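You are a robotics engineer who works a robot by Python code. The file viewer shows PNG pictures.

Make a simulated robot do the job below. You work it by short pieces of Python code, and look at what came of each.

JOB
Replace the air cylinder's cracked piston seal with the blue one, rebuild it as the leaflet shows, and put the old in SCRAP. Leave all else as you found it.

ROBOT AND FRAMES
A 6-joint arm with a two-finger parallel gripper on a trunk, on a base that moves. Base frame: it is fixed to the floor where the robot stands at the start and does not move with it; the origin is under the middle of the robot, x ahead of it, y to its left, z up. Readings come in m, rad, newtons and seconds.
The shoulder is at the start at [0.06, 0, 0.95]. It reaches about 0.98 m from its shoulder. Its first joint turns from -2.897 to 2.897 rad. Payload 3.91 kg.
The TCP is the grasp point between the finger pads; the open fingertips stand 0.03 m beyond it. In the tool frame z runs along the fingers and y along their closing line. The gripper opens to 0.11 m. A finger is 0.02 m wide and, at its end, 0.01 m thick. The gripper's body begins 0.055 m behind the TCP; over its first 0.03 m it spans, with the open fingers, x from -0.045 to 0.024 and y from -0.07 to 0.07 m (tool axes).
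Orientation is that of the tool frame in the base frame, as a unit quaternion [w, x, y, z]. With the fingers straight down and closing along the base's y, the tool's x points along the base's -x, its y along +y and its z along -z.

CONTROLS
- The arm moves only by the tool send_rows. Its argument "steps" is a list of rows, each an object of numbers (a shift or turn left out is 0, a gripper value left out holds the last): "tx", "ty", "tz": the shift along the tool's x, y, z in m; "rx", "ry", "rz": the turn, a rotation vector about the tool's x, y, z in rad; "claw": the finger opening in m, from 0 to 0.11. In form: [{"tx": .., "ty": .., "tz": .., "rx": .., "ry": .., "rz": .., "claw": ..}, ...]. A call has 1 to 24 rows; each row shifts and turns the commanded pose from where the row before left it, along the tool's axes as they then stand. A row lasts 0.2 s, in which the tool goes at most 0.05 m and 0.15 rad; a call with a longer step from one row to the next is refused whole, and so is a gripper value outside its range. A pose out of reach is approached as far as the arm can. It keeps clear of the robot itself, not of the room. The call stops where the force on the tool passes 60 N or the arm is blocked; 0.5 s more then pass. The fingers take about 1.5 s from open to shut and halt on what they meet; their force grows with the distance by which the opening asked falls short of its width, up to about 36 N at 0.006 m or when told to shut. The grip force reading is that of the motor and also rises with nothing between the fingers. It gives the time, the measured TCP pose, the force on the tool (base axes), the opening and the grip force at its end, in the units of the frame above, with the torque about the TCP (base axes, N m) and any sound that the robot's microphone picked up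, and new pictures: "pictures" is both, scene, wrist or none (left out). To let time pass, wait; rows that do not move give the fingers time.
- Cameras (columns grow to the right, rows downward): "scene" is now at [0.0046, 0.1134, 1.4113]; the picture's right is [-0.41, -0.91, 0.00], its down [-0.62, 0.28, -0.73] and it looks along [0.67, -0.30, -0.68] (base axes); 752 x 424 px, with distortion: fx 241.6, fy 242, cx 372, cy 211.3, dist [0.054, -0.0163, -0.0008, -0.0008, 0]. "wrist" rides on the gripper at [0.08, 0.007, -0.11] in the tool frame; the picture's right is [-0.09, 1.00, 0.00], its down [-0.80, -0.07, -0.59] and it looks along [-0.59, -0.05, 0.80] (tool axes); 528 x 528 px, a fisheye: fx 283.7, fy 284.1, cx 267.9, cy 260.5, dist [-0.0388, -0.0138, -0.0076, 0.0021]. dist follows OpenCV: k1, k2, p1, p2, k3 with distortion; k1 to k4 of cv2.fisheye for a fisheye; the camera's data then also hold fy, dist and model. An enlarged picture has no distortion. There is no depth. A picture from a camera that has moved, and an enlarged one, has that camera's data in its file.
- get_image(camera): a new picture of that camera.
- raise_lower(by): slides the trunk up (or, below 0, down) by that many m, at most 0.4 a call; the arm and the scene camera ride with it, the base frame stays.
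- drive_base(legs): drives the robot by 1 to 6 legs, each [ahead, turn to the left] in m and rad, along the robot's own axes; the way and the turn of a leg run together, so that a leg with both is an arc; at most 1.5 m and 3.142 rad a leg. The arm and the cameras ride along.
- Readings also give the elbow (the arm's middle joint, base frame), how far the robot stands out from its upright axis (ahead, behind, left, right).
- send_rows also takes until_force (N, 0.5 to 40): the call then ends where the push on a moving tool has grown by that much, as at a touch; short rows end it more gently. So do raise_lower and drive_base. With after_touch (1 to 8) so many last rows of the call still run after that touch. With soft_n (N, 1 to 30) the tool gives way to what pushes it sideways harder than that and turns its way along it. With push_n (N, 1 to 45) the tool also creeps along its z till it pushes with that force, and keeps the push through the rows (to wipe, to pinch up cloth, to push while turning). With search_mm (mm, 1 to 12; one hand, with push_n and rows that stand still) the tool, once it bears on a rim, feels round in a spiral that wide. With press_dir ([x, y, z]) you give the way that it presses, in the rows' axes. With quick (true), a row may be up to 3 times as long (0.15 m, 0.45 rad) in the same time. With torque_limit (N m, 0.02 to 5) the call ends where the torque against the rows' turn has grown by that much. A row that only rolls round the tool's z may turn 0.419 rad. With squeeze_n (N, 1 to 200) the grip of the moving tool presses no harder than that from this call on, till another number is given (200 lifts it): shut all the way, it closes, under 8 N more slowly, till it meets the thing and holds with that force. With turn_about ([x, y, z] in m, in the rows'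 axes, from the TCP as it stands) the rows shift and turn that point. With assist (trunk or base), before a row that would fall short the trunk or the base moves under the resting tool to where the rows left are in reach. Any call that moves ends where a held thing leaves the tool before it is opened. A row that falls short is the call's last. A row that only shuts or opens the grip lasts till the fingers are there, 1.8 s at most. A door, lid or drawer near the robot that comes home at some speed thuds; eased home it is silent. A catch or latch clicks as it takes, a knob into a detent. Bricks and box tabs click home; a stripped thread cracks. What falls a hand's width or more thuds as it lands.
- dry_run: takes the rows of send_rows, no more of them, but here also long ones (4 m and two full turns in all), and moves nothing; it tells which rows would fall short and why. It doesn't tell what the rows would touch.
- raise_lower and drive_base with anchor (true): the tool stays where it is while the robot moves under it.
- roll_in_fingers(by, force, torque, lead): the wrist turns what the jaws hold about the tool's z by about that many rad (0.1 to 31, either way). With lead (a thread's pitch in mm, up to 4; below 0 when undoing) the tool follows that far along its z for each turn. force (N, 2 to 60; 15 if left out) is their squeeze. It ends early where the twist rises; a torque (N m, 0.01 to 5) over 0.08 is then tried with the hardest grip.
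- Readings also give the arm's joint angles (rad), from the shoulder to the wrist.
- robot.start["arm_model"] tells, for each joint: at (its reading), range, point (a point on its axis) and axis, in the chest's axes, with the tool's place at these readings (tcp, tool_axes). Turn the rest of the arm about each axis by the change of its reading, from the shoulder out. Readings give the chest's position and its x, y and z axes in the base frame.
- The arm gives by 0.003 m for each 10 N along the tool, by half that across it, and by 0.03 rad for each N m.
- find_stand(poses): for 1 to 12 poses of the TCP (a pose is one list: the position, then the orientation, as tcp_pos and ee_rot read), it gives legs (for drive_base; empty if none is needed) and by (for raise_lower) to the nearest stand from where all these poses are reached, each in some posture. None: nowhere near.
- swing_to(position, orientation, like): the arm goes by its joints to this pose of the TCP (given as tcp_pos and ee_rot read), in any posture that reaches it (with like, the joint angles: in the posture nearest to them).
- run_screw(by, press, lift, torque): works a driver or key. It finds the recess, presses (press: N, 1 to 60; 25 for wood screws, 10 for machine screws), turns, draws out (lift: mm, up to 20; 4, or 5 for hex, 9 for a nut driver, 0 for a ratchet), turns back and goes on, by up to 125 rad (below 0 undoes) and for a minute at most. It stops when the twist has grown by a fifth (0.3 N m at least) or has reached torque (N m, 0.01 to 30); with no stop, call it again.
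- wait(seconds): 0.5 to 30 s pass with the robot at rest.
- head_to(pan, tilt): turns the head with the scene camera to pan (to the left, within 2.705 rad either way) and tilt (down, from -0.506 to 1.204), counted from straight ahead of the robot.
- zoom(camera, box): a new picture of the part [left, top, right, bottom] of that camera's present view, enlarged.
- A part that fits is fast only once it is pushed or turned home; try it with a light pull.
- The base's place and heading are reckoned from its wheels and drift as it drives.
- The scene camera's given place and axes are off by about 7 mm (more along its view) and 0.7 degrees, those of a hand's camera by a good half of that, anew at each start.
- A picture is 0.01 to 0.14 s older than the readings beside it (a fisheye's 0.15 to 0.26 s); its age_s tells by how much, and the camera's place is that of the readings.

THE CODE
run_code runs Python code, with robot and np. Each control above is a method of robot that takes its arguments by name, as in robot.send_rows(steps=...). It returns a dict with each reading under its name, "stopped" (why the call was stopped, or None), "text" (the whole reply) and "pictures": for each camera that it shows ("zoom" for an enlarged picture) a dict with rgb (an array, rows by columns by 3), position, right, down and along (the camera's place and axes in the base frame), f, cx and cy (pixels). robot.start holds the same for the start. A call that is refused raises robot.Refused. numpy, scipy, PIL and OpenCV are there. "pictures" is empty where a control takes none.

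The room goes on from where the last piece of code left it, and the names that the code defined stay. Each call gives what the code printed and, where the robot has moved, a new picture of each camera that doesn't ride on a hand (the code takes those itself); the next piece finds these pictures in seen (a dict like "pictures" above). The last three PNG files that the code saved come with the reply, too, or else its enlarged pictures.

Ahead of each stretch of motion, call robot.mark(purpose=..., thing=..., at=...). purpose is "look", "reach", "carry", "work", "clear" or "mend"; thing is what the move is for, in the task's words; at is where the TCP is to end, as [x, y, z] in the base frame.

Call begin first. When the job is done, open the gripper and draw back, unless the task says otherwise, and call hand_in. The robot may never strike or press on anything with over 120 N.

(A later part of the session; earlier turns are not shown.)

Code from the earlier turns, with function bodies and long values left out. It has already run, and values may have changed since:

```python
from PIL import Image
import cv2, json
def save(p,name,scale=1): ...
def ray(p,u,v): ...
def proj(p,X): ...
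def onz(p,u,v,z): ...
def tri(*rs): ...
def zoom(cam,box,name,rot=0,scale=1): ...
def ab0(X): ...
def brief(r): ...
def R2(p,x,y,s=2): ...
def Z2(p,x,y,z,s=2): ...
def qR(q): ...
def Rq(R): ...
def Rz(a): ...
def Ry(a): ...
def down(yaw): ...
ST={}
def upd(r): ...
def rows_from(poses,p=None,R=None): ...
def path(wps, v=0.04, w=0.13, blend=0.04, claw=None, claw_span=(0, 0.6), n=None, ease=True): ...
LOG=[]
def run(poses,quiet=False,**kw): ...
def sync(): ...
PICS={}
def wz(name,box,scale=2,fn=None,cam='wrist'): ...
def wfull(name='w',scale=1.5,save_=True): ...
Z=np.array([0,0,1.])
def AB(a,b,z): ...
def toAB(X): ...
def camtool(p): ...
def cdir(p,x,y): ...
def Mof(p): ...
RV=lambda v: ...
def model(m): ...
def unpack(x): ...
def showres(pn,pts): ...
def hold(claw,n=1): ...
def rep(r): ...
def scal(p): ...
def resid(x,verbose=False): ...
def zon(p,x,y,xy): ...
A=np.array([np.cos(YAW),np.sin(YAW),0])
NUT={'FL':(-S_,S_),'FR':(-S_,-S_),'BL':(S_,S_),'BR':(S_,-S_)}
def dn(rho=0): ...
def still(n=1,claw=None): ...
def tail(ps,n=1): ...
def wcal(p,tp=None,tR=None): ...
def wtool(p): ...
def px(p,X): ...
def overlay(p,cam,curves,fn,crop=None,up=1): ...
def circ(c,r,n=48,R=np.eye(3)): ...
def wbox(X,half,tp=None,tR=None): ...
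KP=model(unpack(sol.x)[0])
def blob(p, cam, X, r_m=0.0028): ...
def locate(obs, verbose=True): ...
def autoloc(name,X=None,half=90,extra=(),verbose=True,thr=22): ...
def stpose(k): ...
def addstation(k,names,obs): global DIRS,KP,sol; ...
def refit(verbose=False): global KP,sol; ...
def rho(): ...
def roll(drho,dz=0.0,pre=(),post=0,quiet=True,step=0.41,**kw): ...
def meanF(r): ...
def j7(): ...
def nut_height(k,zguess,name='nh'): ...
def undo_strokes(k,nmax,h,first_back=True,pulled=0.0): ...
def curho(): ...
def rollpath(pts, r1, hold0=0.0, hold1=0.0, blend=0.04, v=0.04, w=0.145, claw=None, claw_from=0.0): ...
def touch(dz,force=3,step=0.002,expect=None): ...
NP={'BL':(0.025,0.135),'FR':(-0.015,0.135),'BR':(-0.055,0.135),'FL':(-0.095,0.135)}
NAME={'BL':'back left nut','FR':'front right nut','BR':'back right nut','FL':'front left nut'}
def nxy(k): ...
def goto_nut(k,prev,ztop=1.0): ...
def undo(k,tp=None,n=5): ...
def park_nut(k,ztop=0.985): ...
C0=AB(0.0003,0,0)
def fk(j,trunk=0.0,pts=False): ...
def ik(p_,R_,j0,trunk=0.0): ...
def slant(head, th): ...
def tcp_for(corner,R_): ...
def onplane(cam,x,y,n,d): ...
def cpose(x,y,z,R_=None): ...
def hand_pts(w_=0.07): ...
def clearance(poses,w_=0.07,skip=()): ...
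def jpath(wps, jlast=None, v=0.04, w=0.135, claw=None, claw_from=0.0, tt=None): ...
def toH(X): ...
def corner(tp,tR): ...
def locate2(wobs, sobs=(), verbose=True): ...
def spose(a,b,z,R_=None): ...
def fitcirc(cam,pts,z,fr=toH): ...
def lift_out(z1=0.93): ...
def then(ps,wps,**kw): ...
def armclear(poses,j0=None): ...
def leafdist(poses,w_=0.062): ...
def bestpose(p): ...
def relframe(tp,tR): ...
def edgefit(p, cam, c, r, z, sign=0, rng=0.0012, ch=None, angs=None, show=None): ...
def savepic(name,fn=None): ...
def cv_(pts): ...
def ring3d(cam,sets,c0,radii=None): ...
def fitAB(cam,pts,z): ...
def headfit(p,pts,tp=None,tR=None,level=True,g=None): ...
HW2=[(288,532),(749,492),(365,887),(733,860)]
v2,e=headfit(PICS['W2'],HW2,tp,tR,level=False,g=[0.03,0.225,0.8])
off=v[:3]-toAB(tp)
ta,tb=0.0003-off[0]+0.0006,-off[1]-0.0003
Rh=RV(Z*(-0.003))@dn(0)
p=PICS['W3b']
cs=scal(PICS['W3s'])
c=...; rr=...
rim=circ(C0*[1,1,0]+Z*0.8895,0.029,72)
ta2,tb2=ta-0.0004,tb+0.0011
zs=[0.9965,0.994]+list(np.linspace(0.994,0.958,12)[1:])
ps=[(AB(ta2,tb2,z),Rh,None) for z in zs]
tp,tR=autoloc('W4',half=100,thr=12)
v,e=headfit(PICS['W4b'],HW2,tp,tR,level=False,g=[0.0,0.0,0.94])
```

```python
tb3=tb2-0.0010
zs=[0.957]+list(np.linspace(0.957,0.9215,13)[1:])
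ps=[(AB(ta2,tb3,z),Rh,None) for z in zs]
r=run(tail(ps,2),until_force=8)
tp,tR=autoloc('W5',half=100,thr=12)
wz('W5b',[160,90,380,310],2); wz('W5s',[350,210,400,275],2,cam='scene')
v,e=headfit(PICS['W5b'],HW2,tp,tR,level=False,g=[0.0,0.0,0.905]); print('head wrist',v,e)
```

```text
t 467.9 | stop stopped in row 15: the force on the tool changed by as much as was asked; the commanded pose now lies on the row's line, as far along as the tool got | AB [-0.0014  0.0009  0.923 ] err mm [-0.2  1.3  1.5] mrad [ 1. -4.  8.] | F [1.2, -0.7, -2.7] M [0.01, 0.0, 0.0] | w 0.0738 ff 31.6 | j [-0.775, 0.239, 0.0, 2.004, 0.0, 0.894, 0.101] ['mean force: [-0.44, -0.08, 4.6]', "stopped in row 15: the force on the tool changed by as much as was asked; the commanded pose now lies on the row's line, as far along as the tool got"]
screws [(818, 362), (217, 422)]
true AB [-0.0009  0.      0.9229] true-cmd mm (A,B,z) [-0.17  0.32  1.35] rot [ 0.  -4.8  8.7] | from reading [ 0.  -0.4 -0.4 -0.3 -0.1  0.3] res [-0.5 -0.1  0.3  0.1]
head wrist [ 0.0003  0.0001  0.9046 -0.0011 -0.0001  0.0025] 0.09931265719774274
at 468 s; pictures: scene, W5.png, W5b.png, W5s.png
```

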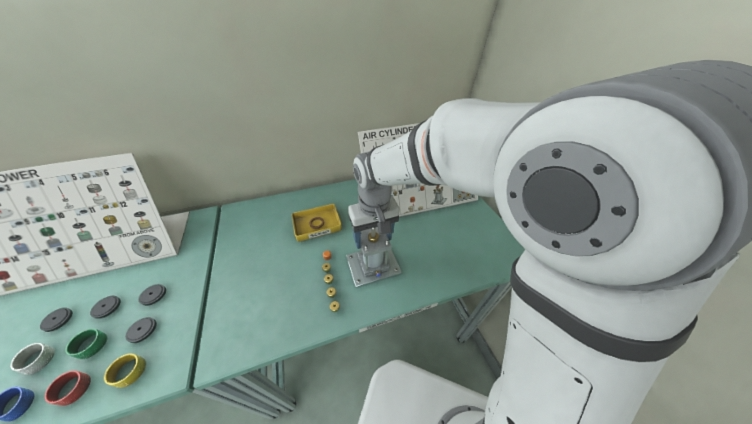

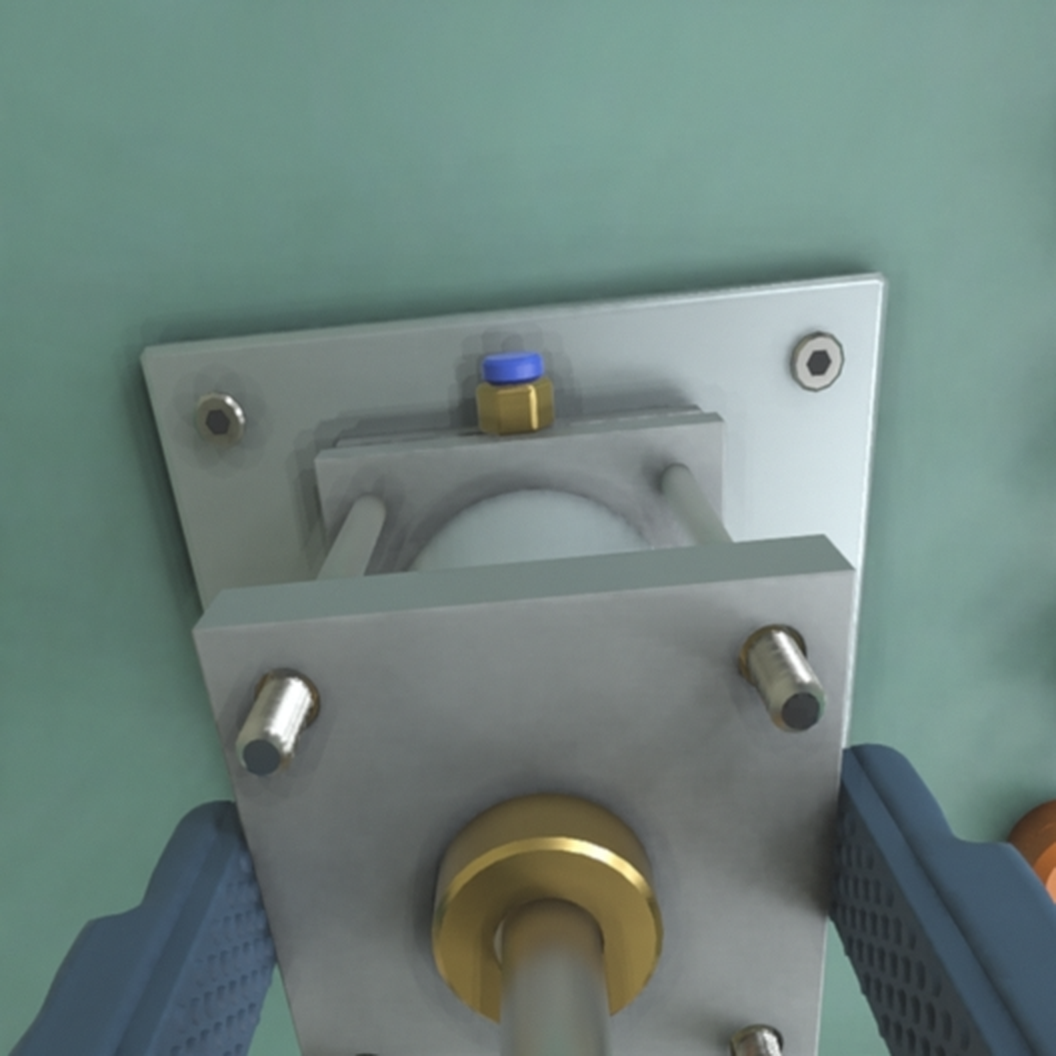

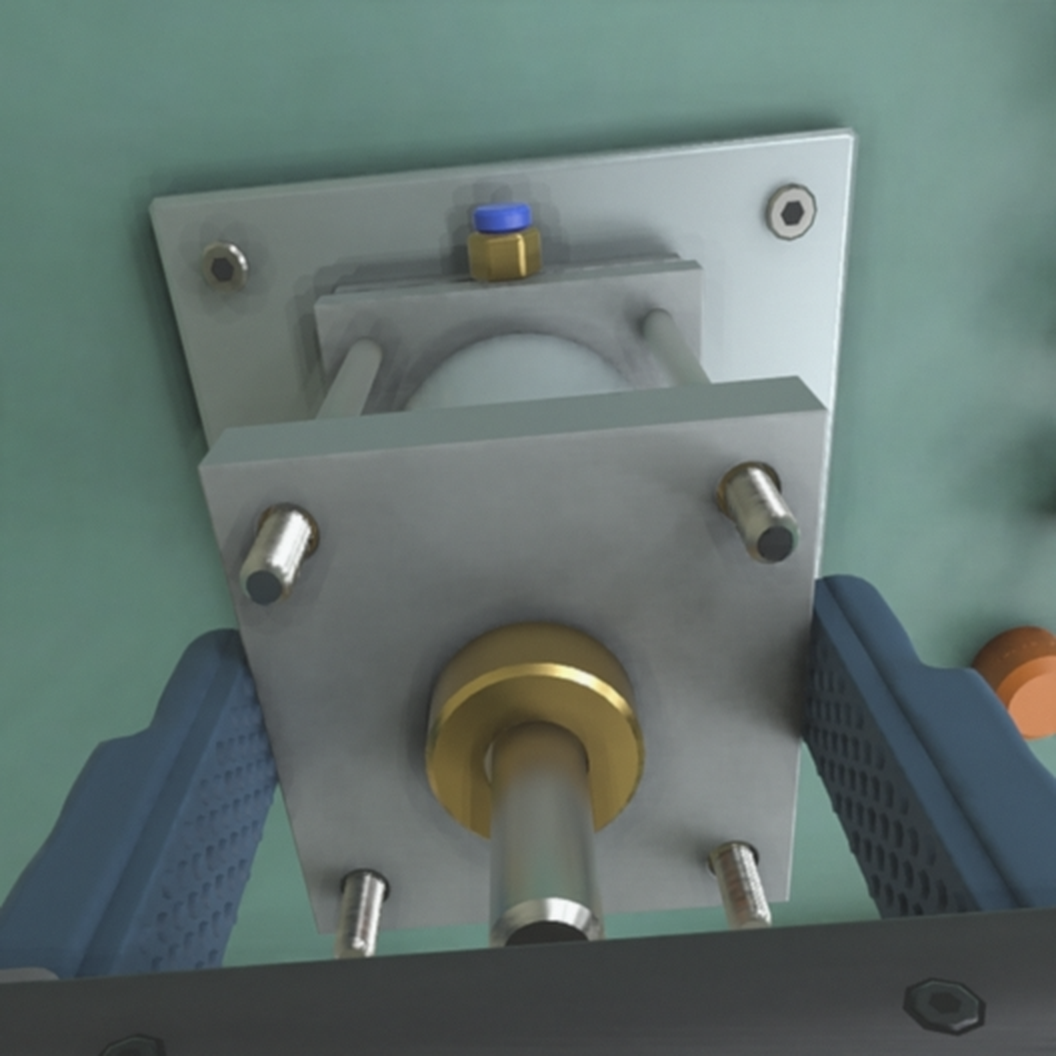

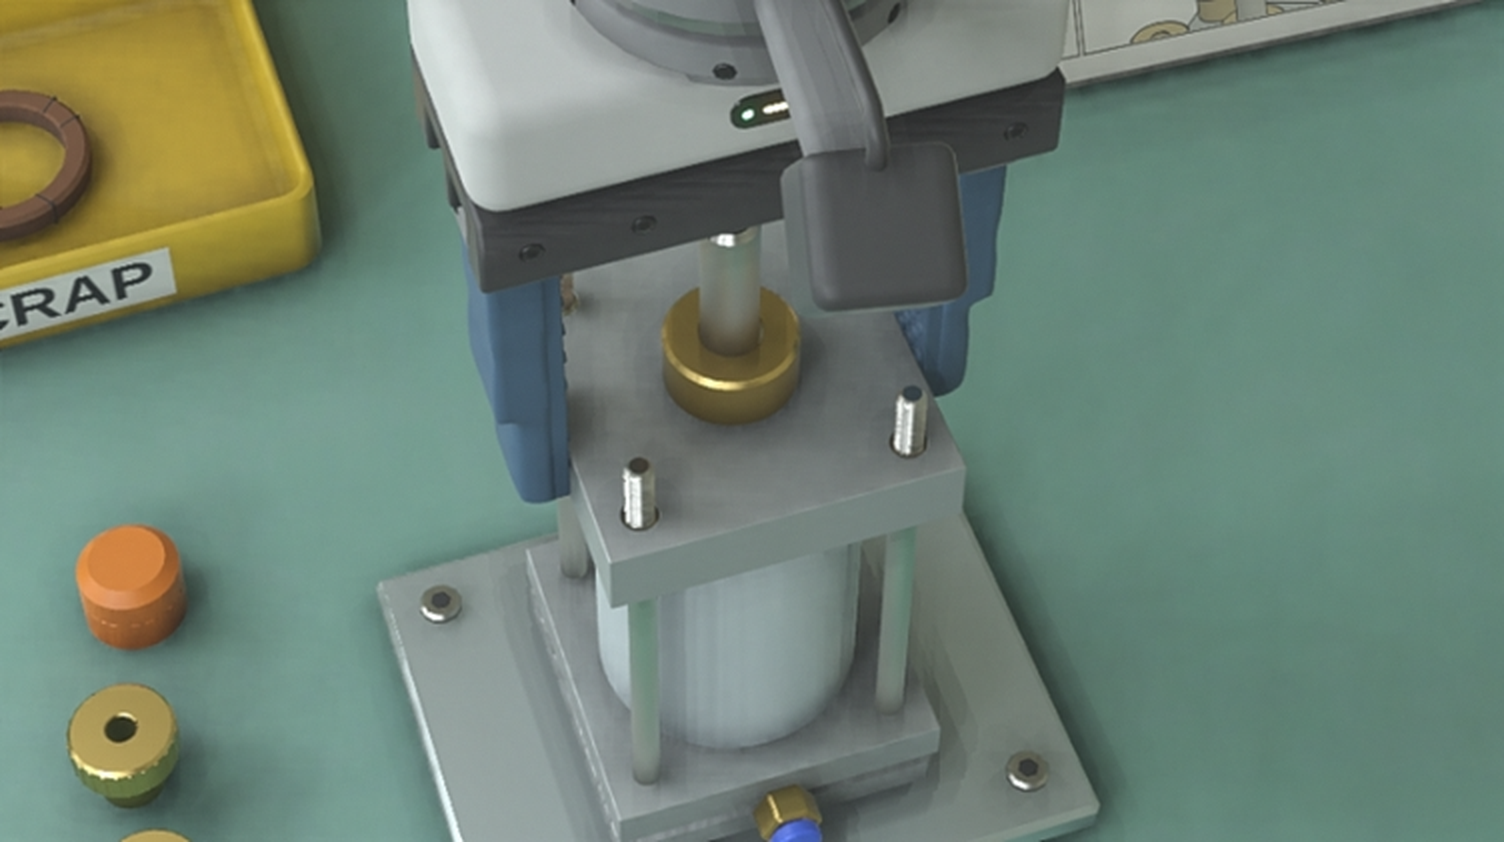

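```python
import re
for i,t in enumerate(LOG):
    ls=[l for l in t.split('\n') if re.search('twist|heard|torque|rolled|slip|slid',l)]
    if ls: print(i,t.split('\n')[0],ls)
for i,t in enumerate(LOG):
    d=dict(l.split(': ',1) for l in t.split('\n') if ': ' in l)
    try:
        tm=float(d['time']); 
        if 30<tm<240: print(i,tm,d['tcp_pos'],d['ft_force'],d['moment'],d['width'],d['finger_force'],json.loads(d['joint angles'])[6],d.get('mean force',''))
    except Exception as e: pass
print(NUT,NAME)
```

```text
5 time: 18.1 ['heard: pop']
12 84.0 [0.5988, -0.288, 0.9536] [0.2, -0.4, 0.2] [0.02, -0.02, 0.0] 0.03 0.1 -2.71 [0.0, 0.05, 0.29]
13 85.3 [0.5915, -0.285, 0.9518] [0.8, 0.6, 0.2] [0.02, -0.01, -0.03] 0.03 0.0 -2.555 [-0.12, -0.32, 0.16]
14 88.8 [0.5924, -0.2832, 0.9498] [-0.1, 0.4, -0.2] [-0.04, -0.03, -0.04] 0.03 0.0 2.815 [-0.35, -0.19, 0.18]
15 92.8 [0.5916, -0.2824, 0.9502] [2.4, -1.8, 0.2] [-0.02, -0.06, -0.04] 0.0228 21.2 -2.485 [2.26, -2.08, 0.82]
16 96.5 [0.5931, -0.2822, 0.9515] [0.8, 1.2, -0.9] [0.0, 0.0, 0.01] 0.0302 0.1 2.847 
17 100.7 [0.591, -0.2823, 0.953] [2.8, -0.4, -1.1] [0.02, -0.1, 0.01] 0.0233 20.8 -2.85 [3.19, -0.37, -0.53]
18 104.4 [0.5909, -0.2817, 0.9515] [0.5, 0.3, 0.6] [0.03, -0.01, 0.02] 0.0289 0.0 2.862 
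19 108.2 [0.5922, -0.283, 0.9535] [1.4, -2.1, -3.8] [0.02, -0.01, 0.0] 0.0231 20.6 -2.861 [1.22, -1.23, -3.06]
20 112.3 [0.5912, -0.282, 0.9529] [-0.5, 0.1, 1.0] [-0.02, -0.02, 0.03] 0.03 0.0 2.852 
21 116.3 [0.5927, -0.2822, 0.9575] [0.6, 0.4, -0.3] [-0.01, 0.02, -0.01] 0.0227 20.2 -2.854 [0.18, 0.07, -0.09]
22 117.5 [0.5921, -0.2827, 0.973] [0.4, 0.5, -0.5] [0.01, 0.01, -0.03] 0.0227 20.1 -2.852 
23 122.8 [0.6241, -0.1819, 0.8328] [-0.4, -0.7, -0.8] [0.02, 0.01, -0.01] 0.023 20.5 0.375 
24 124.5 [0.6239, -0.1813, 0.8241] [0.2, 0.4, 0.8] [-0.02, -0.03, -0.04] 0.023 20.8 0.377 
25 125.1 [0.6242, -0.1822, 0.8243] [-0.4, 0.5, 0.8] [0.0, -0.03, -0.01] 0.0309 0.0 0.375 [-0.13, -0.22, 0.51]
26 130.2 [0.5193, -0.3166, 0.9568] [-0.1, 0.1, -0.2] [0.03, -0.01, -0.01] 0.0309 0.1 2.728 
27 131.5 [0.5193, -0.3174, 0.9486] [0.0, -0.2, -0.7] [0.01, 0.0, -0.01] 0.0309 0.2 2.728 [0.29, 0.06, -0.05]
28 135.4 [0.5214, -0.3176, 0.9517] [-1.2, 1.0, -3.7] [-0.02, -0.08, -0.01] 0.0226 35.4 -2.848 
29 139.3 [0.5211, -0.3179, 0.9528] [0.0, -0.6, 0.6] [0.01, -0.01, 0.0] 0.0297 0.1 2.848 
30 142.9 [0.5207, -0.3173, 0.9531] [0.1, 0.8, 0.7] [0.04, 0.04, -0.05] 0.0229 20.1 -2.85 
31 146.6 [0.5204, -0.3177, 0.9534] [-0.3, 0.3, -0.2] [-0.01, -0.01, 0.0] 0.0299 0.0 2.847 
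32 150.5 [0.5211, -0.3177, 0.9542] [-2.3, 0.5, 0.1] [0.1, 0.02, -0.03] 0.0224 19.7 -2.857 
33 154.1 [0.5224, -0.3181, 0.9546] [-1.2, 0.1, -0.1] [0.0, 0.01, -0.01] 0.0298 0.1 2.857 
34 158.0 [0.5206, -0.3163, 0.955] [-0.5, 0.5, -1.8] [0.0, -0.02, -0.03] 0.0227 20.0 -2.848 
35 161.9 [0.5226, -0.3187, 0.9556] [-0.7, -0.4, -1.0] [-0.02, 0.02, 0.01] 0.0296 0.1 2.848 
36 165.9 [0.5216, -0.3179, 0.9579] [0.0, 0.6, -0.7] [0.02, -0.01, -0.03] 0.0225 19.7 -2.85 [0.38, -0.06, -0.78]
37 166.9 [0.521, -0.3173, 0.9727] [0.1, -0.1, -0.3] [0.0, 0.04, 0.0] 0.0225 19.3 -2.847 
38 171.9 [0.5886, -0.1683, 0.8339] [0.9, -0.2, 0.2] [-0.02, 0.0, -0.02] 0.0225 19.3 0.408 
39 173.7 [0.5881, -0.1675, 0.8263] [0.7, 1.5, 1.5] [0.03, 0.0, 0.0] 0.0225 20.0 0.407 
40 174.7 [0.5889, -0.1677, 0.827] [0.3, -0.3, 0.7] [-0.02, -0.02, 0.0] 0.0305 0.0 0.408 [-0.15, -0.38, 0.65]
41 180.0 [0.5727, -0.337, 0.9566] [-0.2, -0.4, 0.1] [0.01, -0.02, 0.01] 0.0305 0.1 2.717 
42 181.3 [0.5724, -0.3365, 0.95] [-0.1, -0.3, 0.0] [-0.02, 0.0, -0.02] 0.0305 0.2 2.717 [0.17, -0.16, 0.18]
43 185.8 [0.5728, -0.3359, 0.9504] [-1.2, -0.8, -4.5] [0.02, -0.05, 0.07] 0.0223 35.2 -2.843 
44 189.9 [0.5753, -0.3344, 0.9524] [0.0, -0.7, 0.0] [0.02, 0.01, 0.01] 0.03 0.0 2.855 
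45 194.1 [0.5729, -0.3351, 0.9523] [-0.8, -0.4, -3.8] [0.04, -0.01, -0.01] 0.023 20.5 -2.859 
46 198.4 [0.5743, -0.3357, 0.9527] [-0.2, 0.0, 0.2] [0.0, -0.01, 0.0] 0.0299 0.1 2.848 
47 202.3 [0.5732, -0.3367, 0.9544] [-0.9, -3.6, -1.8] [0.0, -0.07, -0.02] 0.0228 19.5 -2.845 
48 206.4 [0.574, -0.3348, 0.9557] [0.5, -0.7, -0.5] [-0.03, 0.01, 0.02] 0.0299 0.0 2.852 
49 210.3 [0.5725, -0.336, 0.9547] [-0.9, -3.4, -0.4] [-0.01, -0.1, -0.05] 0.0224 19.6 -2.852 
50 214.4 [0.5721, -0.3355, 0.955] [0.3, -0.3, 0.2] [-0.01, -0.01, 0.0] 0.0297 0.1 2.85 
51 218.4 [0.5739, -0.3352, 0.9595] [-0.3, -0.7, -0.9] [-0.03, 0.03, 0.0] 0.0225 19.5 -2.848 [0.35, -0.04, -0.27]
52 219.4 [0.5728, -0.3356, 0.9725] [0.7, 0.6, -0.1] [-0.03, -0.01, 0.02] 0.0225 20.1 -2.845 
53 224.6 [0.5491, -0.1533, 0.8335] [0.0, 1.0, 0.0] [0.03, -0.01, 0.02] 0.0225 19.5 0.431 
54 226.3 [0.5494, -0.1532, 0.825] [0.5, -1.5, 1.2] [0.0, 0.0, 0.0] 0.0225 19.8 0.433 
55 226.9 [0.5494, -0.153, 0.8248] [-0.9, 0.4, 0.7] [-0.03, 0.01, -0.03] 0.0309 0.1 0.443 [-0.09, 0.14, 0.32]
56 232.0 [0.5394, -0.2648, 0.9539] [-0.7, -0.1, 0.9] [0.02, -0.01, 0.03] 0.0309 0.1 2.866 
57 233.3 [0.5402, -0.2643, 0.9492] [-0.6, 0.4, 0.7] [0.0, 0.01, 0.0] 0.0309 0.0 2.864 [-0.01, 0.64, 1.21]
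58 237.4 [0.5388, -0.2648, 0.9519] [1.6, -3.0, -3.8] [0.02, -0.01, -0.01] 0.0228 35.7 -2.848 
{'FL': (-0.028, 0.028), 'FR': (-0.028, -0.028), 'BL': (0.028, 0.028), 'BR': (0.028, -0.028)} {'BL': 'back left nut', 'FR': 'front right nut', 'BR': 'back right nut', 'FL': 'front left nut'}
at 468 s; pictures: none, as the robot has not moved
```

```python
ST['cp']=AB(-0.0009,0.0000,0.9229)
robot.mark(purpose='clear',thing='head',at=list(AB(0,0,1.0)))
r=run(hold(0.085,2))
k='BL'; a,b=NP[k]
robot.mark(purpose='reach',thing=NAME[k],at=list(AB(a,b,0.8235)))
ps=path([(AB(-0.0009,0,1.012),Rh),(AB(a*0.7,0.105,1.0),dn(0)),(AB(a,b,0.95),dn(0)),(AB(a,b,0.842),dn(0))],blend=[0.022,0.03,0.03],claw=0.034,claw_span=(0.45,1))
print(len(ps),clearance(ps,0.085,skip=('barrel','head')),[np.round(toAB(q[0]),3).tolist() for q in ps])
assert ST['w']>0.079
r=run(tail(ps,3))
wz('X1',[200,160,340,300],2)
```

```text
t 468.6 | stop None | AB [-0.0013  0.0009  0.9228] err mm [-0.1  1.  -0.1] mrad [ 1. -4.  8.] | F [0.1, 0.6, -0.5] M [0.04, 0.04, 0.03] | w 0.0844 ff 0.0 | j [-0.775, 0.239, 0.0, 2.004, 0.0, 0.894, 0.101] ['mean force: [-0.03, -0.08, -0.47]']
11 {'rod': (0.0248, 3), 'block': (0.032, 10), 'tieFL': (0.0195, 0), 'tieFR': (0.0193, 0), 'tieBL': (0.0207, 0), 'tieBR': (0.0209, 0), 'nutBL': (0.0332, 10), 'table': (0.033, 10)} [[-0.001, 0.0, 0.936], [-0.001, 0.0, 0.965], [-0.0, 0.002, 1.002], [0.006, 0.037, 1.008], [0.012, 0.074, 1.004], [0.018, 0.108, 0.99], [0.023, 0.128, 0.958], [0.025, 0.135, 0.922], [0.025, 0.135, 0.884], [0.025, 0.135, 0.855], [0.025, 0.135, 0.842]]
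t 471.5 | stop None | AB [0.0246 0.1373 0.8437] err mm [0.4 2.3 1.7] mrad [-0. -2. 12.] | F [-0.1, -0.9, 0.3] M [0.0, 0.01, -0.01] | w 0.0338 ff 0.1 | j [-1.04, 0.478, 0.0, 1.894, 0.002, 0.766, 0.361] ['mean force: [-0.14, -0.05, -0.13]']
at 472 s; pictures: scene, X1.png
```

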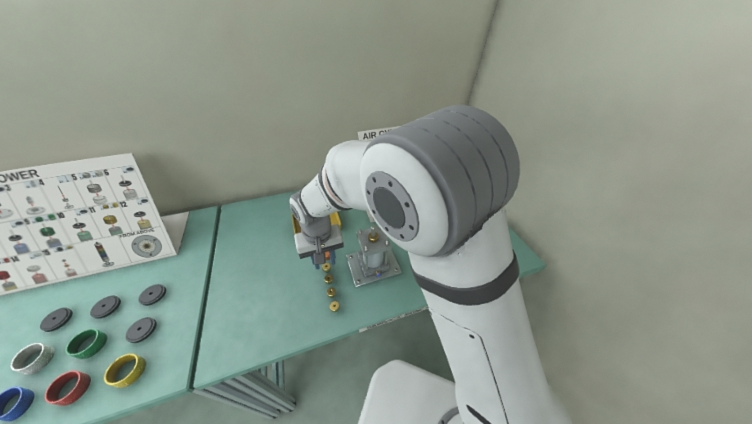

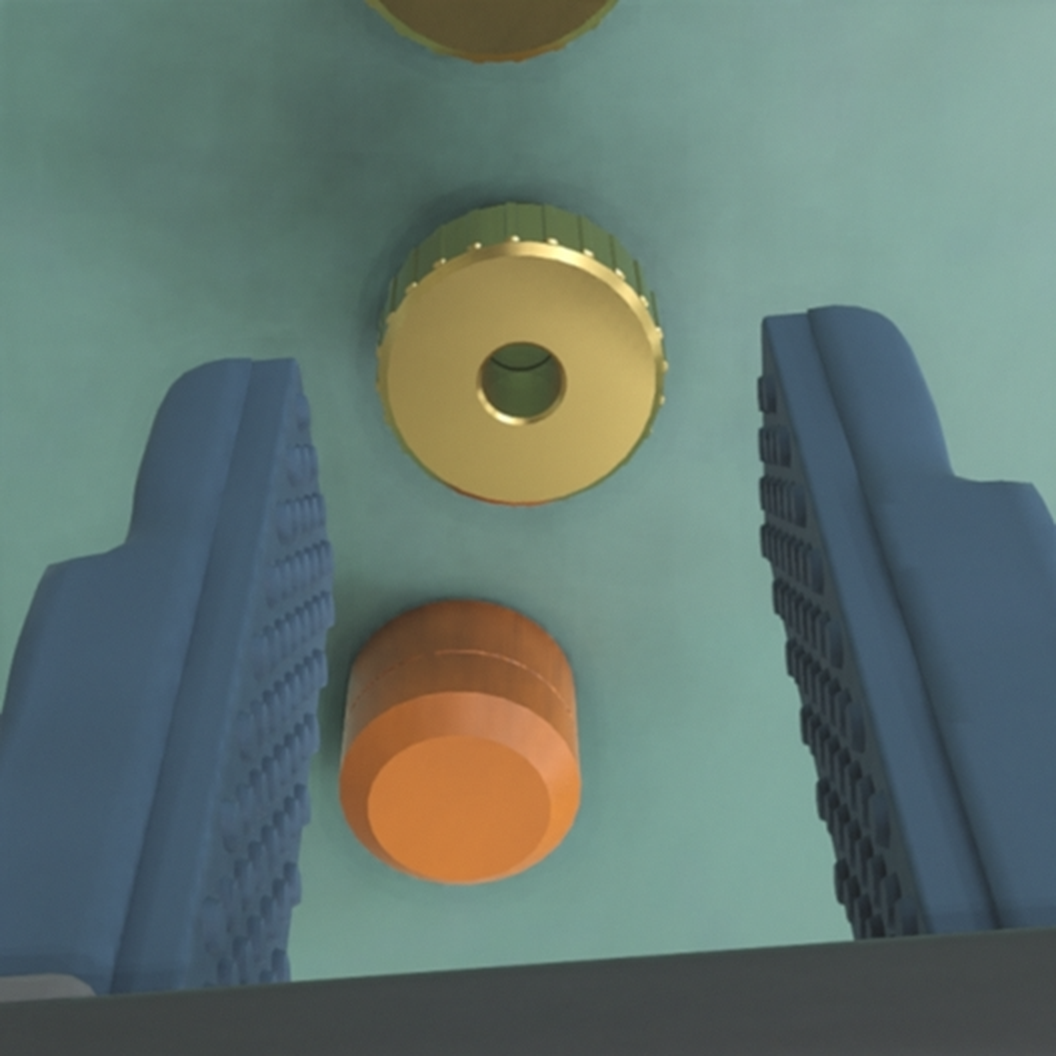

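```python
def nut_in(p,X,tp=None,tR=None,verbose=True):
    # the nut's bore (top rim) near the world point X, at X's height
    if tp is None: tp,tR=bestpose(p)
    cam=wcal(p,tp,tR); b=blob(p,cam,X,r_m=0.0046); c=Z2(cam,b[0],b[1],X[2],p['scale'])
    c2,rr,e,W=edgefit(p,cam,c,0.0034,X[2],rng=0.0007)
    c3,r3,e3,W3=edgefit(p,cam,c2,0.0118,X[2]-0.0005,rng=0.0008,angs=np.linspace(-1.4,1.4,40)+np.arctan2(-tR[1,0],-tR[0,0]))
    if verbose: print('blob',np.round(b,1),'centre',toAB(c),'rim',toAB(c2),round(rr,5),round(e,5),'outer',toAB(c3),round(r3,5),'| hand',toAB(tp),'nut-hand (tool) mm',np.round(tR.T@(c2-tp)*1000,2))
    return c2,tp,tR
c,tp,tR=nut_in(PICS['X1'],AB(0.025,0.135,0.802))
cam=wcal(PICS['X1'],tp,tR)
overlay(PICS['X1'],cam,[(circ(c,0.0034,24),(255,0,0)),(circ(c,0.011,60),(255,0,0)),(circ(c-Z*0.001,0.012,60),(0,0,255)),(circ(c-Z*0.010,0.012,60),(0,255,255))],'ov.png',crop=(340,170,720,550))
Image.open('ov.png').resize((1140,1140),Image.BICUBIC).save('ov.png')
```

```text
blob [522.1 379.7  72. ] centre [0.024  0.1345 0.802 ] rim [0.024  0.1345 0.802 ] 0.00347 5e-05 outer [0.0245 0.1344 0.8015] 0.01116 | hand [0.0251 0.1356 0.8429] nut-hand (tool) mm [ 1.14 -1.12 40.89]
at 472 s; pictures: ov.png
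```

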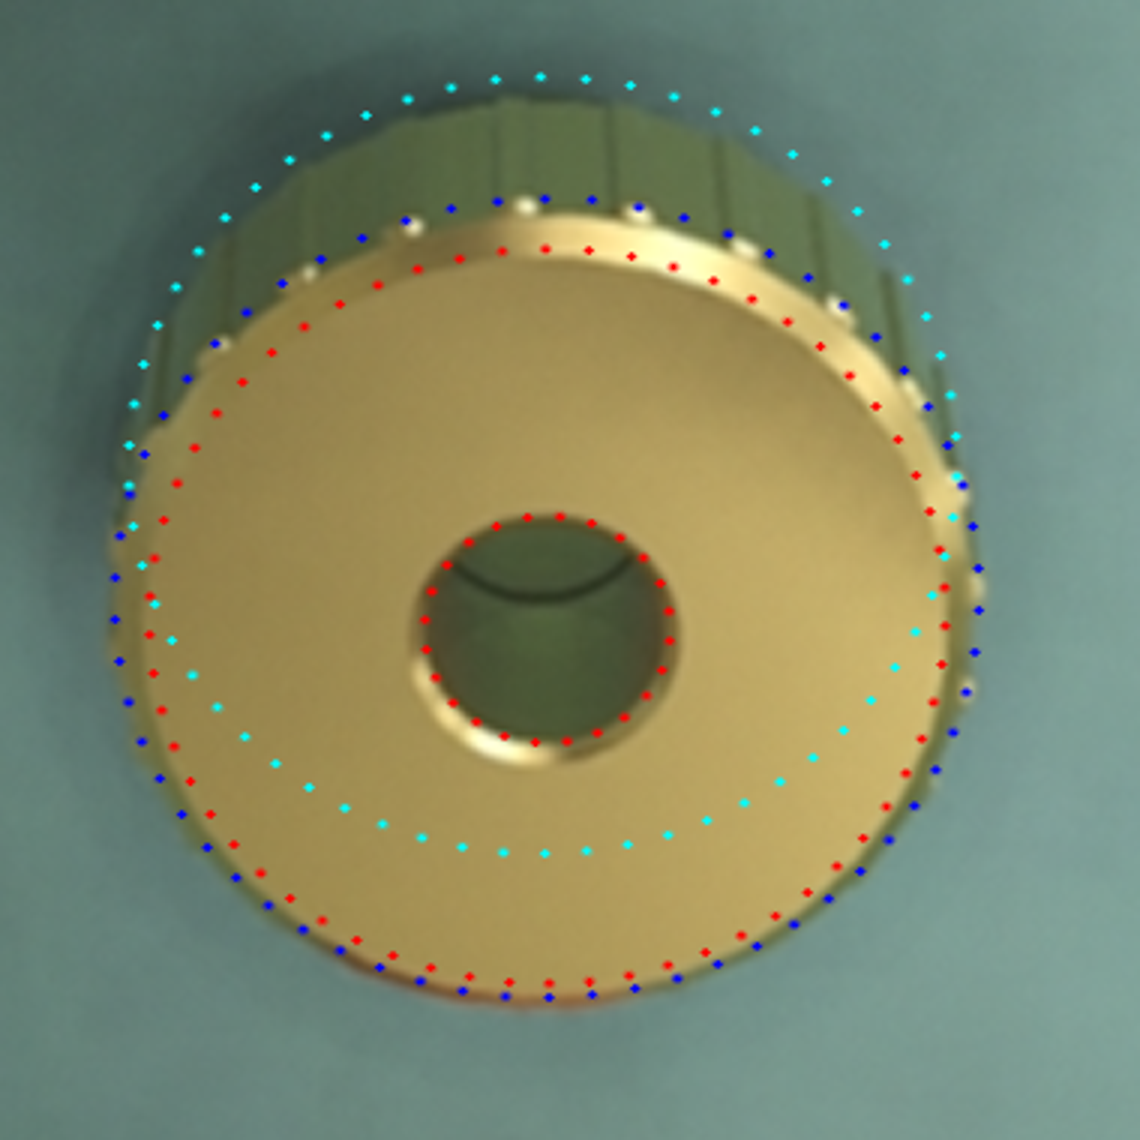

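```python
def grip_nut(c,tp,name,gain=0.75):
    d=(c+A*0.00025-tp)*[1,1,0]; zt=ST['cp'][2]+(0.8243-tp[2])*1.0
    tgt=(ST['cp']+d*gain)*[1,1,0]+Z*zt; p0=ST['cp'].copy()
    ps=[(tgt*[1,1,0]+Z*(p0[2]+(zt-p0[2])*f),dn(0),None) for f in (0.25,0.6,0.88,1.0)]
    r=run(ps,quiet=True)
    if r['stopped']: rep(r); return
    r=run(hold(0.0195,2),squeeze_n=200)
    p=wz(name,[200,160,340,300],2)
    return nut_in(p,tgt*[1,1,0]+Z*0.802)
out=grip_nut(c,tp,'X2')
```

```text
t 473.7 | stop None | AB [0.0245 0.1347 0.8249] err mm [0.3 0.4 1.5] mrad [-0. -2. 12.] | F [0.0, 0.2, 0.5] M [-0.01, 0.01, -0.02] | w 0.0229 ff 20.1 | j [-1.038, 0.508, 0.0, 1.906, 0.002, 0.724, 0.36] ['mean force: [0.06, -0.16, 0.43]']
blob [540.2 488.1  64. ] centre [0.0243 0.1343 0.802 ] rim [0.0246 0.1342 0.802 ] 0.00375 2e-05 outer [0.0248 0.1342 0.8015] 0.01129 | hand [0.025  0.1343 0.8246] nut-hand (tool) mm [ 0.44 -0.05 22.58]
at 474 s; pictures: scene, X2.png
```

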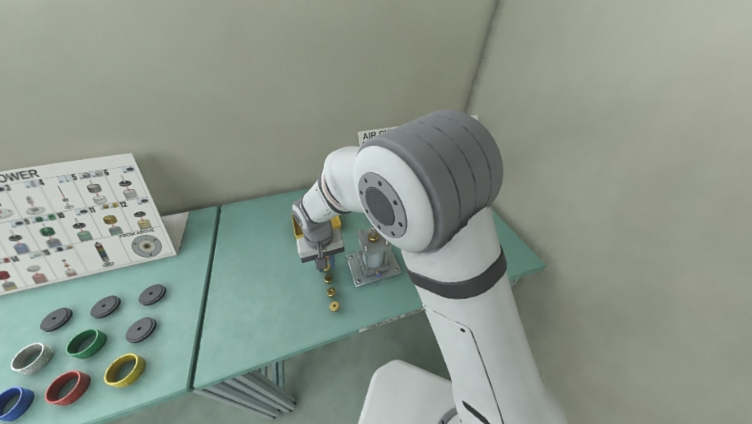

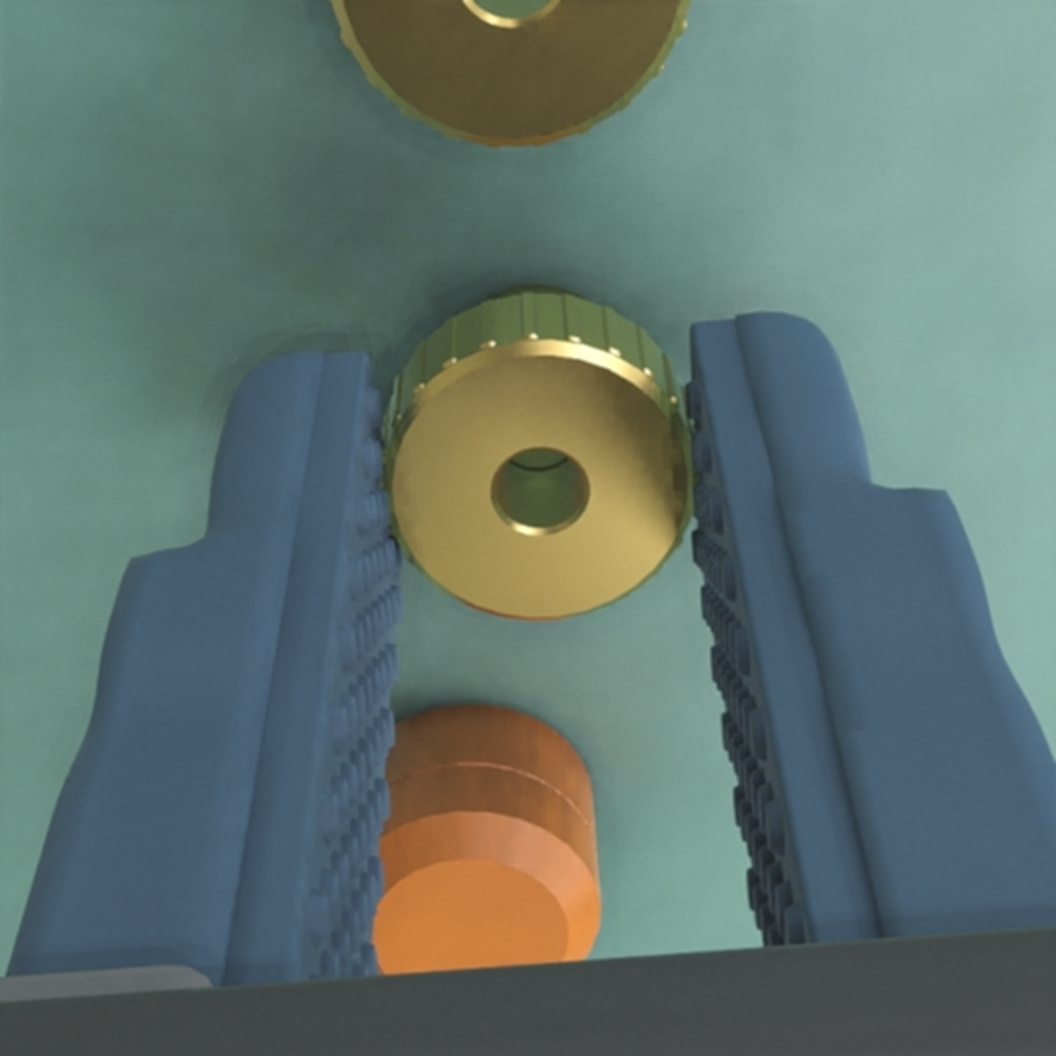

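```python
def rho_for(P,j):
    q,e=ik(P,dn(0),np.array([-0.78,0.2,0,1.95,0,0.98,0.1])); return j-q[6]
def carry_nut(k,ex=0.0004,name='X3'):
    P=KP['t'+k]*[1,1,0]; rho=rho_for(P+Z*0.955,-2.84); P=P-dn(rho)[:,0]*ex
    robot.mark(purpose='carry',thing=NAME[k],at=list(P+Z*0.954))
    p0=ST['cp'].copy()
    ps=rollpath([p0*[1,1,0]+Z*0.99,P+Z*0.992,P+Z*0.969],rho,hold0=0.025,hold1=0.012,blend=[0.05,0.012],w=0.149)
    cl=clearance(ps,0.023,skip=('barrel','head')); print(len(ps),cl)
    assert min(v[0] for kk,v in cl.items() if not kk.startswith('nut'))>0.005
    r=run(tail(ps,3))
    if r['stopped']: return
    tp,tR=autoloc(name,half=100,thr=12)
    wz(name+'b',[200,160,340,300],2); wz(name+'s',[350,215,400,255],2,cam='scene')
    return tp,tR
print({k:(toAB(KP['t'+k]),toAB(KP['n'+k])) for k in NUT})
out=carry_nut('BL')
```

```text
{'FL': (array([-0.0279,  0.0281,  0.9206]), array([-0.0278,  0.0281,  0.9269])), 'FR': (array([-0.0278, -0.0281,  0.9206]), array([-0.0277, -0.0282,  0.9269])), 'BL': (array([0.0283, 0.0281, 0.9206]), array([0.0285, 0.028 , 0.9269])), 'BR': (array([ 0.0283, -0.028 ,  0.9206]), array([ 0.0284, -0.028 ,  0.9269]))}
24 {'rod': (0.0111, 22), 'tieFL': (0.039, 0), 'tieBL': (0.0217, 23), 'tieBR': (0.036, 23), 'nutBL': (0.0052, 0), 'nutFR': (0.0199, 0), 'table': (0.0277, 0)}
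t 479.6 | stop None | AB [0.0267 0.0293 0.9698] err mm [-0.8  1.5  0.8] mrad [-1. -4.  5.] | F [0.3, 0.1, -0.3] M [-0.02, -0.03, 0.01] | w 0.0229 ff 20.3 | j [-0.827, 0.253, 0.0, 1.841, 0.002, 1.044, -2.841] ['mean force: [-0.1, -0.09, -0.63]']
screws [(202, 523), (668, 405)]
true AB [0.0269 0.0288 0.9696] true-cmd mm (A,B,z) [-1.01  0.57  0.61] rot [-0.2 -3.7  5.2] | from reading [ 0.2  0.1 -0.3  0.2 -0.2  0.3] res [ 0.4  0.2 -0.5 -0.3]
at 480 s; pictures: scene, X3.png, X3b.png, X3s.png
```

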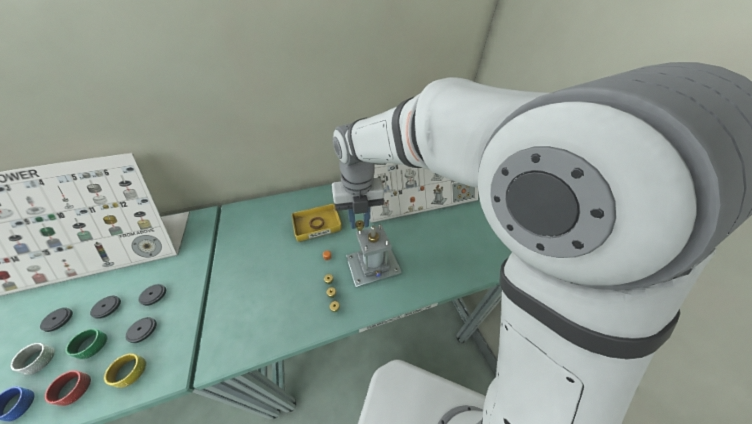

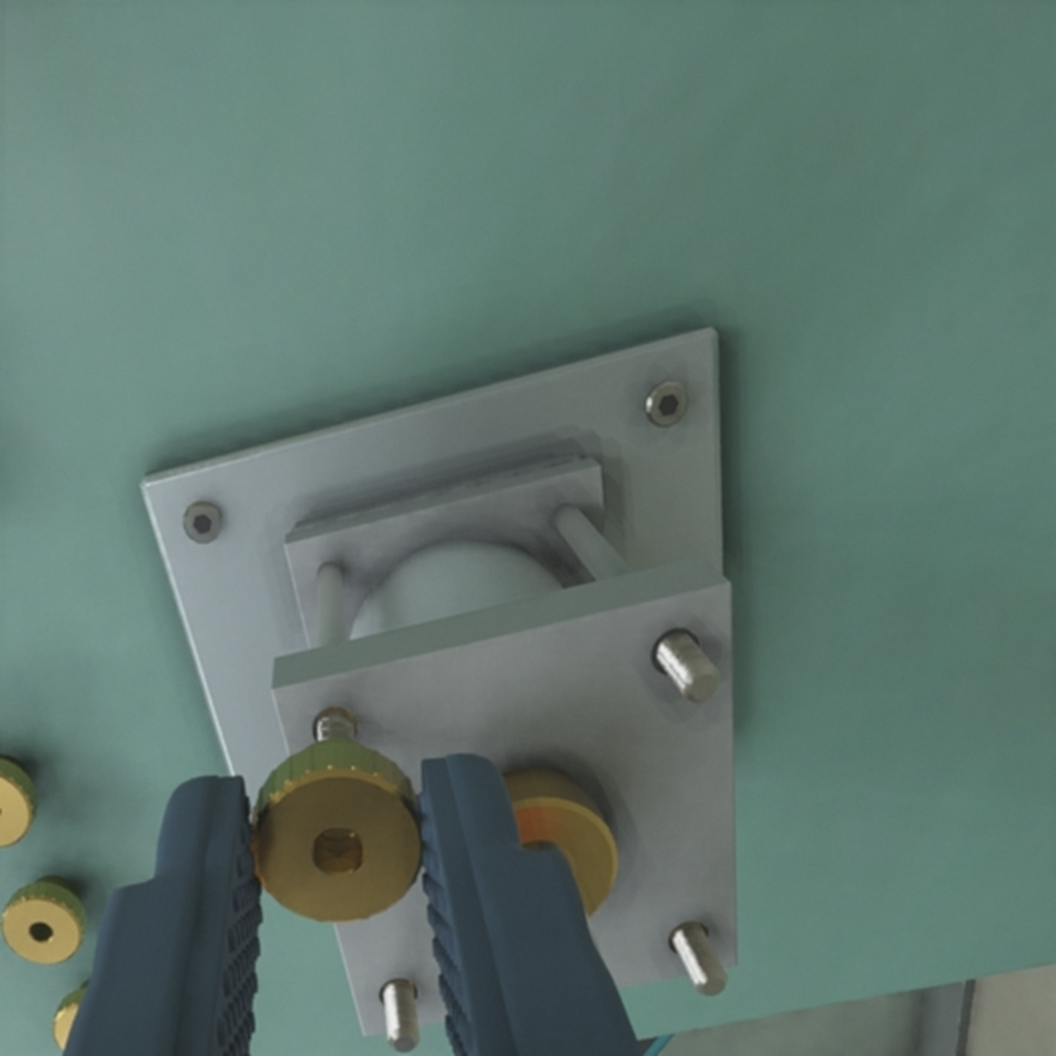

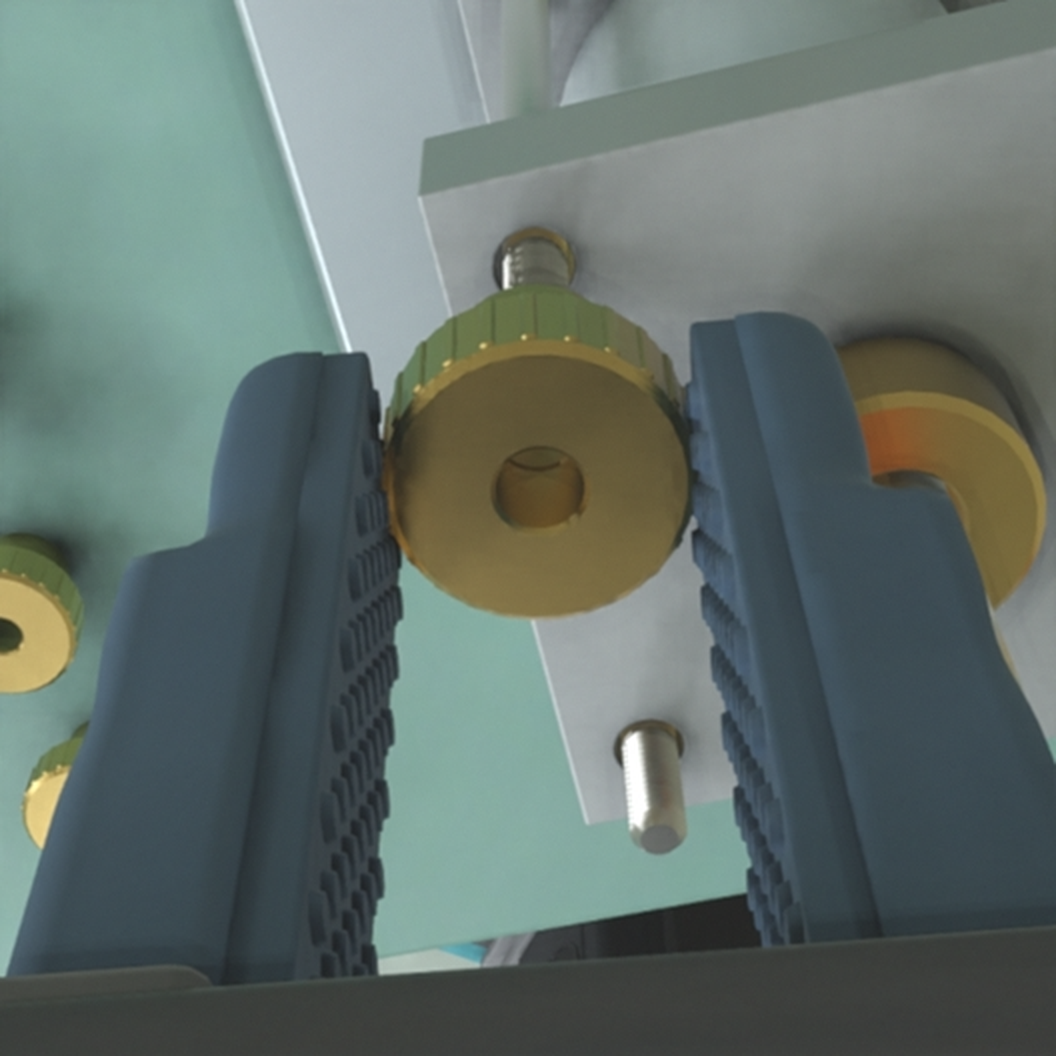

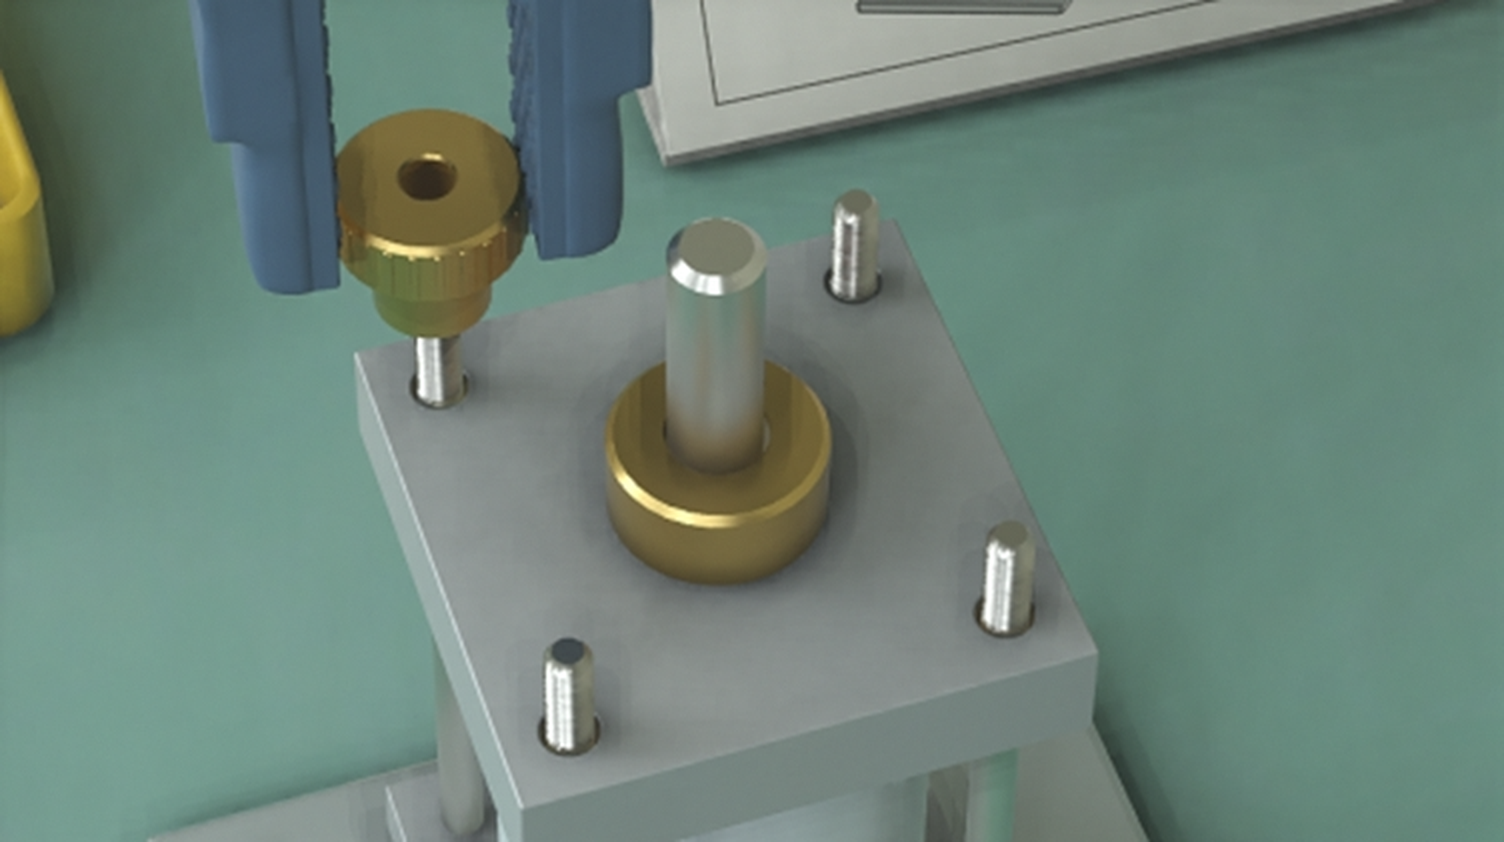

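```python
def tri2(obs):
    M=np.zeros((3,3)); b=np.zeros(3)
    for cam,x,y in obs:
        o,d=R2(cam,x,y,cam['scale']); d=d/np.linalg.norm(d); Q=np.eye(3)-np.outer(d,d); M+=Q; b+=Q@o
    X=np.linalg.solve(M,b); return X,[round(float(np.linalg.norm(np.cross(X-R2(c,x,y,c['scale'])[0],R2(c,x,y,c['scale'])[1])))*1000,2) for c,x,y in obs]
tp,tR=locate([(PICS['X3'],KP['sBL'],202,523),(PICS['X3'],KP['sBR'],668,405),(PICS['X3'],KP['tBR'],704,686),(PICS['X3b'],KP['tFL'],660,838)])
X,e=tri2([(wcal(PICS['X3b'],tp,tR),539,490),(scal(PICS['X3s']),427,177)]); print(toAB(X),e,'in tool mm',tR.T@(X-tp)*1000)
cs=scal(PICS['X3s'])
for k,q in {'BR':(857,201),'FR':(1012,533),'FL':(568,651)}.items(): print(k,px(cs,KP['t'+k]),q)
```

```text
true AB [0.027  0.0287 0.9694] true-cmd mm (A,B,z) [-0.95  0.46  0.43] rot [ 0.2 -3.4  5.4] | from reading [ 0.2 -0.  -0.5  0.7  0.2  0.5] res [ 0.2  0.7 -0.4 -0.2  0.2 -0.2 -0.1 -0.2]
[0.0274 0.0286 0.9464] [0.12, 0.12] in tool mm [ 0.3244  0.0025 23.0017]
BR [[856.3211 202.7468]] (857, 201)
FR [[1011.6435  535.3779]] (1012, 533)
FL [[567.3815 653.1897]] (568, 651)
at 480 s; pictures: none, as the robot has not moved
```

```python
def set_nut(k,X,gain=0.85,zlo=0.951):
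    d=(KP['t'+k]-X)*[1,1,0]*gain; p0=ST['cp'].copy(); P=p0+d
    zs=np.arange(p0[2]-0.001,zlo-0.0001,-0.002)
    ps=[(P*[1,1,0]+Z*z,ST['cR'].copy(),None) for z in zs]
    r=run(ps,until_force=4); return r
r=set_nut('BL',X)
tp,tR=autoloc('X4',half=100,thr=12)
wz('X4b',[200,160,340,300],2); wz('X4s',[350,215,400,255],2,cam='scene')
print(nut_height('BL',0.931))
```

```text
t 482.1 | stop stopped in row 9: the force on the tool changed by as much as was asked; the commanded pose now lies on the row's line, as far along as the tool got | AB [0.0273 0.028  0.954 ] err mm [-1.3  0.7  2. ] mrad [-1. -4.  2.] | F [-0.1, 0.2, 0.7] M [-0.05, 0.04, -0.01] | w 0.0229 ff 20.5 | j [-0.827, 0.272, 0.0, 1.859, 0.0, 1.007, -2.841] ["stopped in row 9: the force on the tool changed by as much as was asked; the commanded pose now lies on the row's line, as far along as the tool got"]
screws [(192, 512), (689, 386)]
true AB [0.0279 0.0281 0.9542] true-cmd mm (A,B,z) [-0.79  0.29  2.15] rot [-0.7 -3.9  4.6] | from reading [ 0.5  1.1 -0.3  1.  -0.5  0.3] res [-0.   0.2 -0.6 -0.2]
(np.float64(0.9304538200289838), np.float64(-0.5207602891625243))
at 482 s; pictures: scene, X4.png, X4b.png, X4s.png
```

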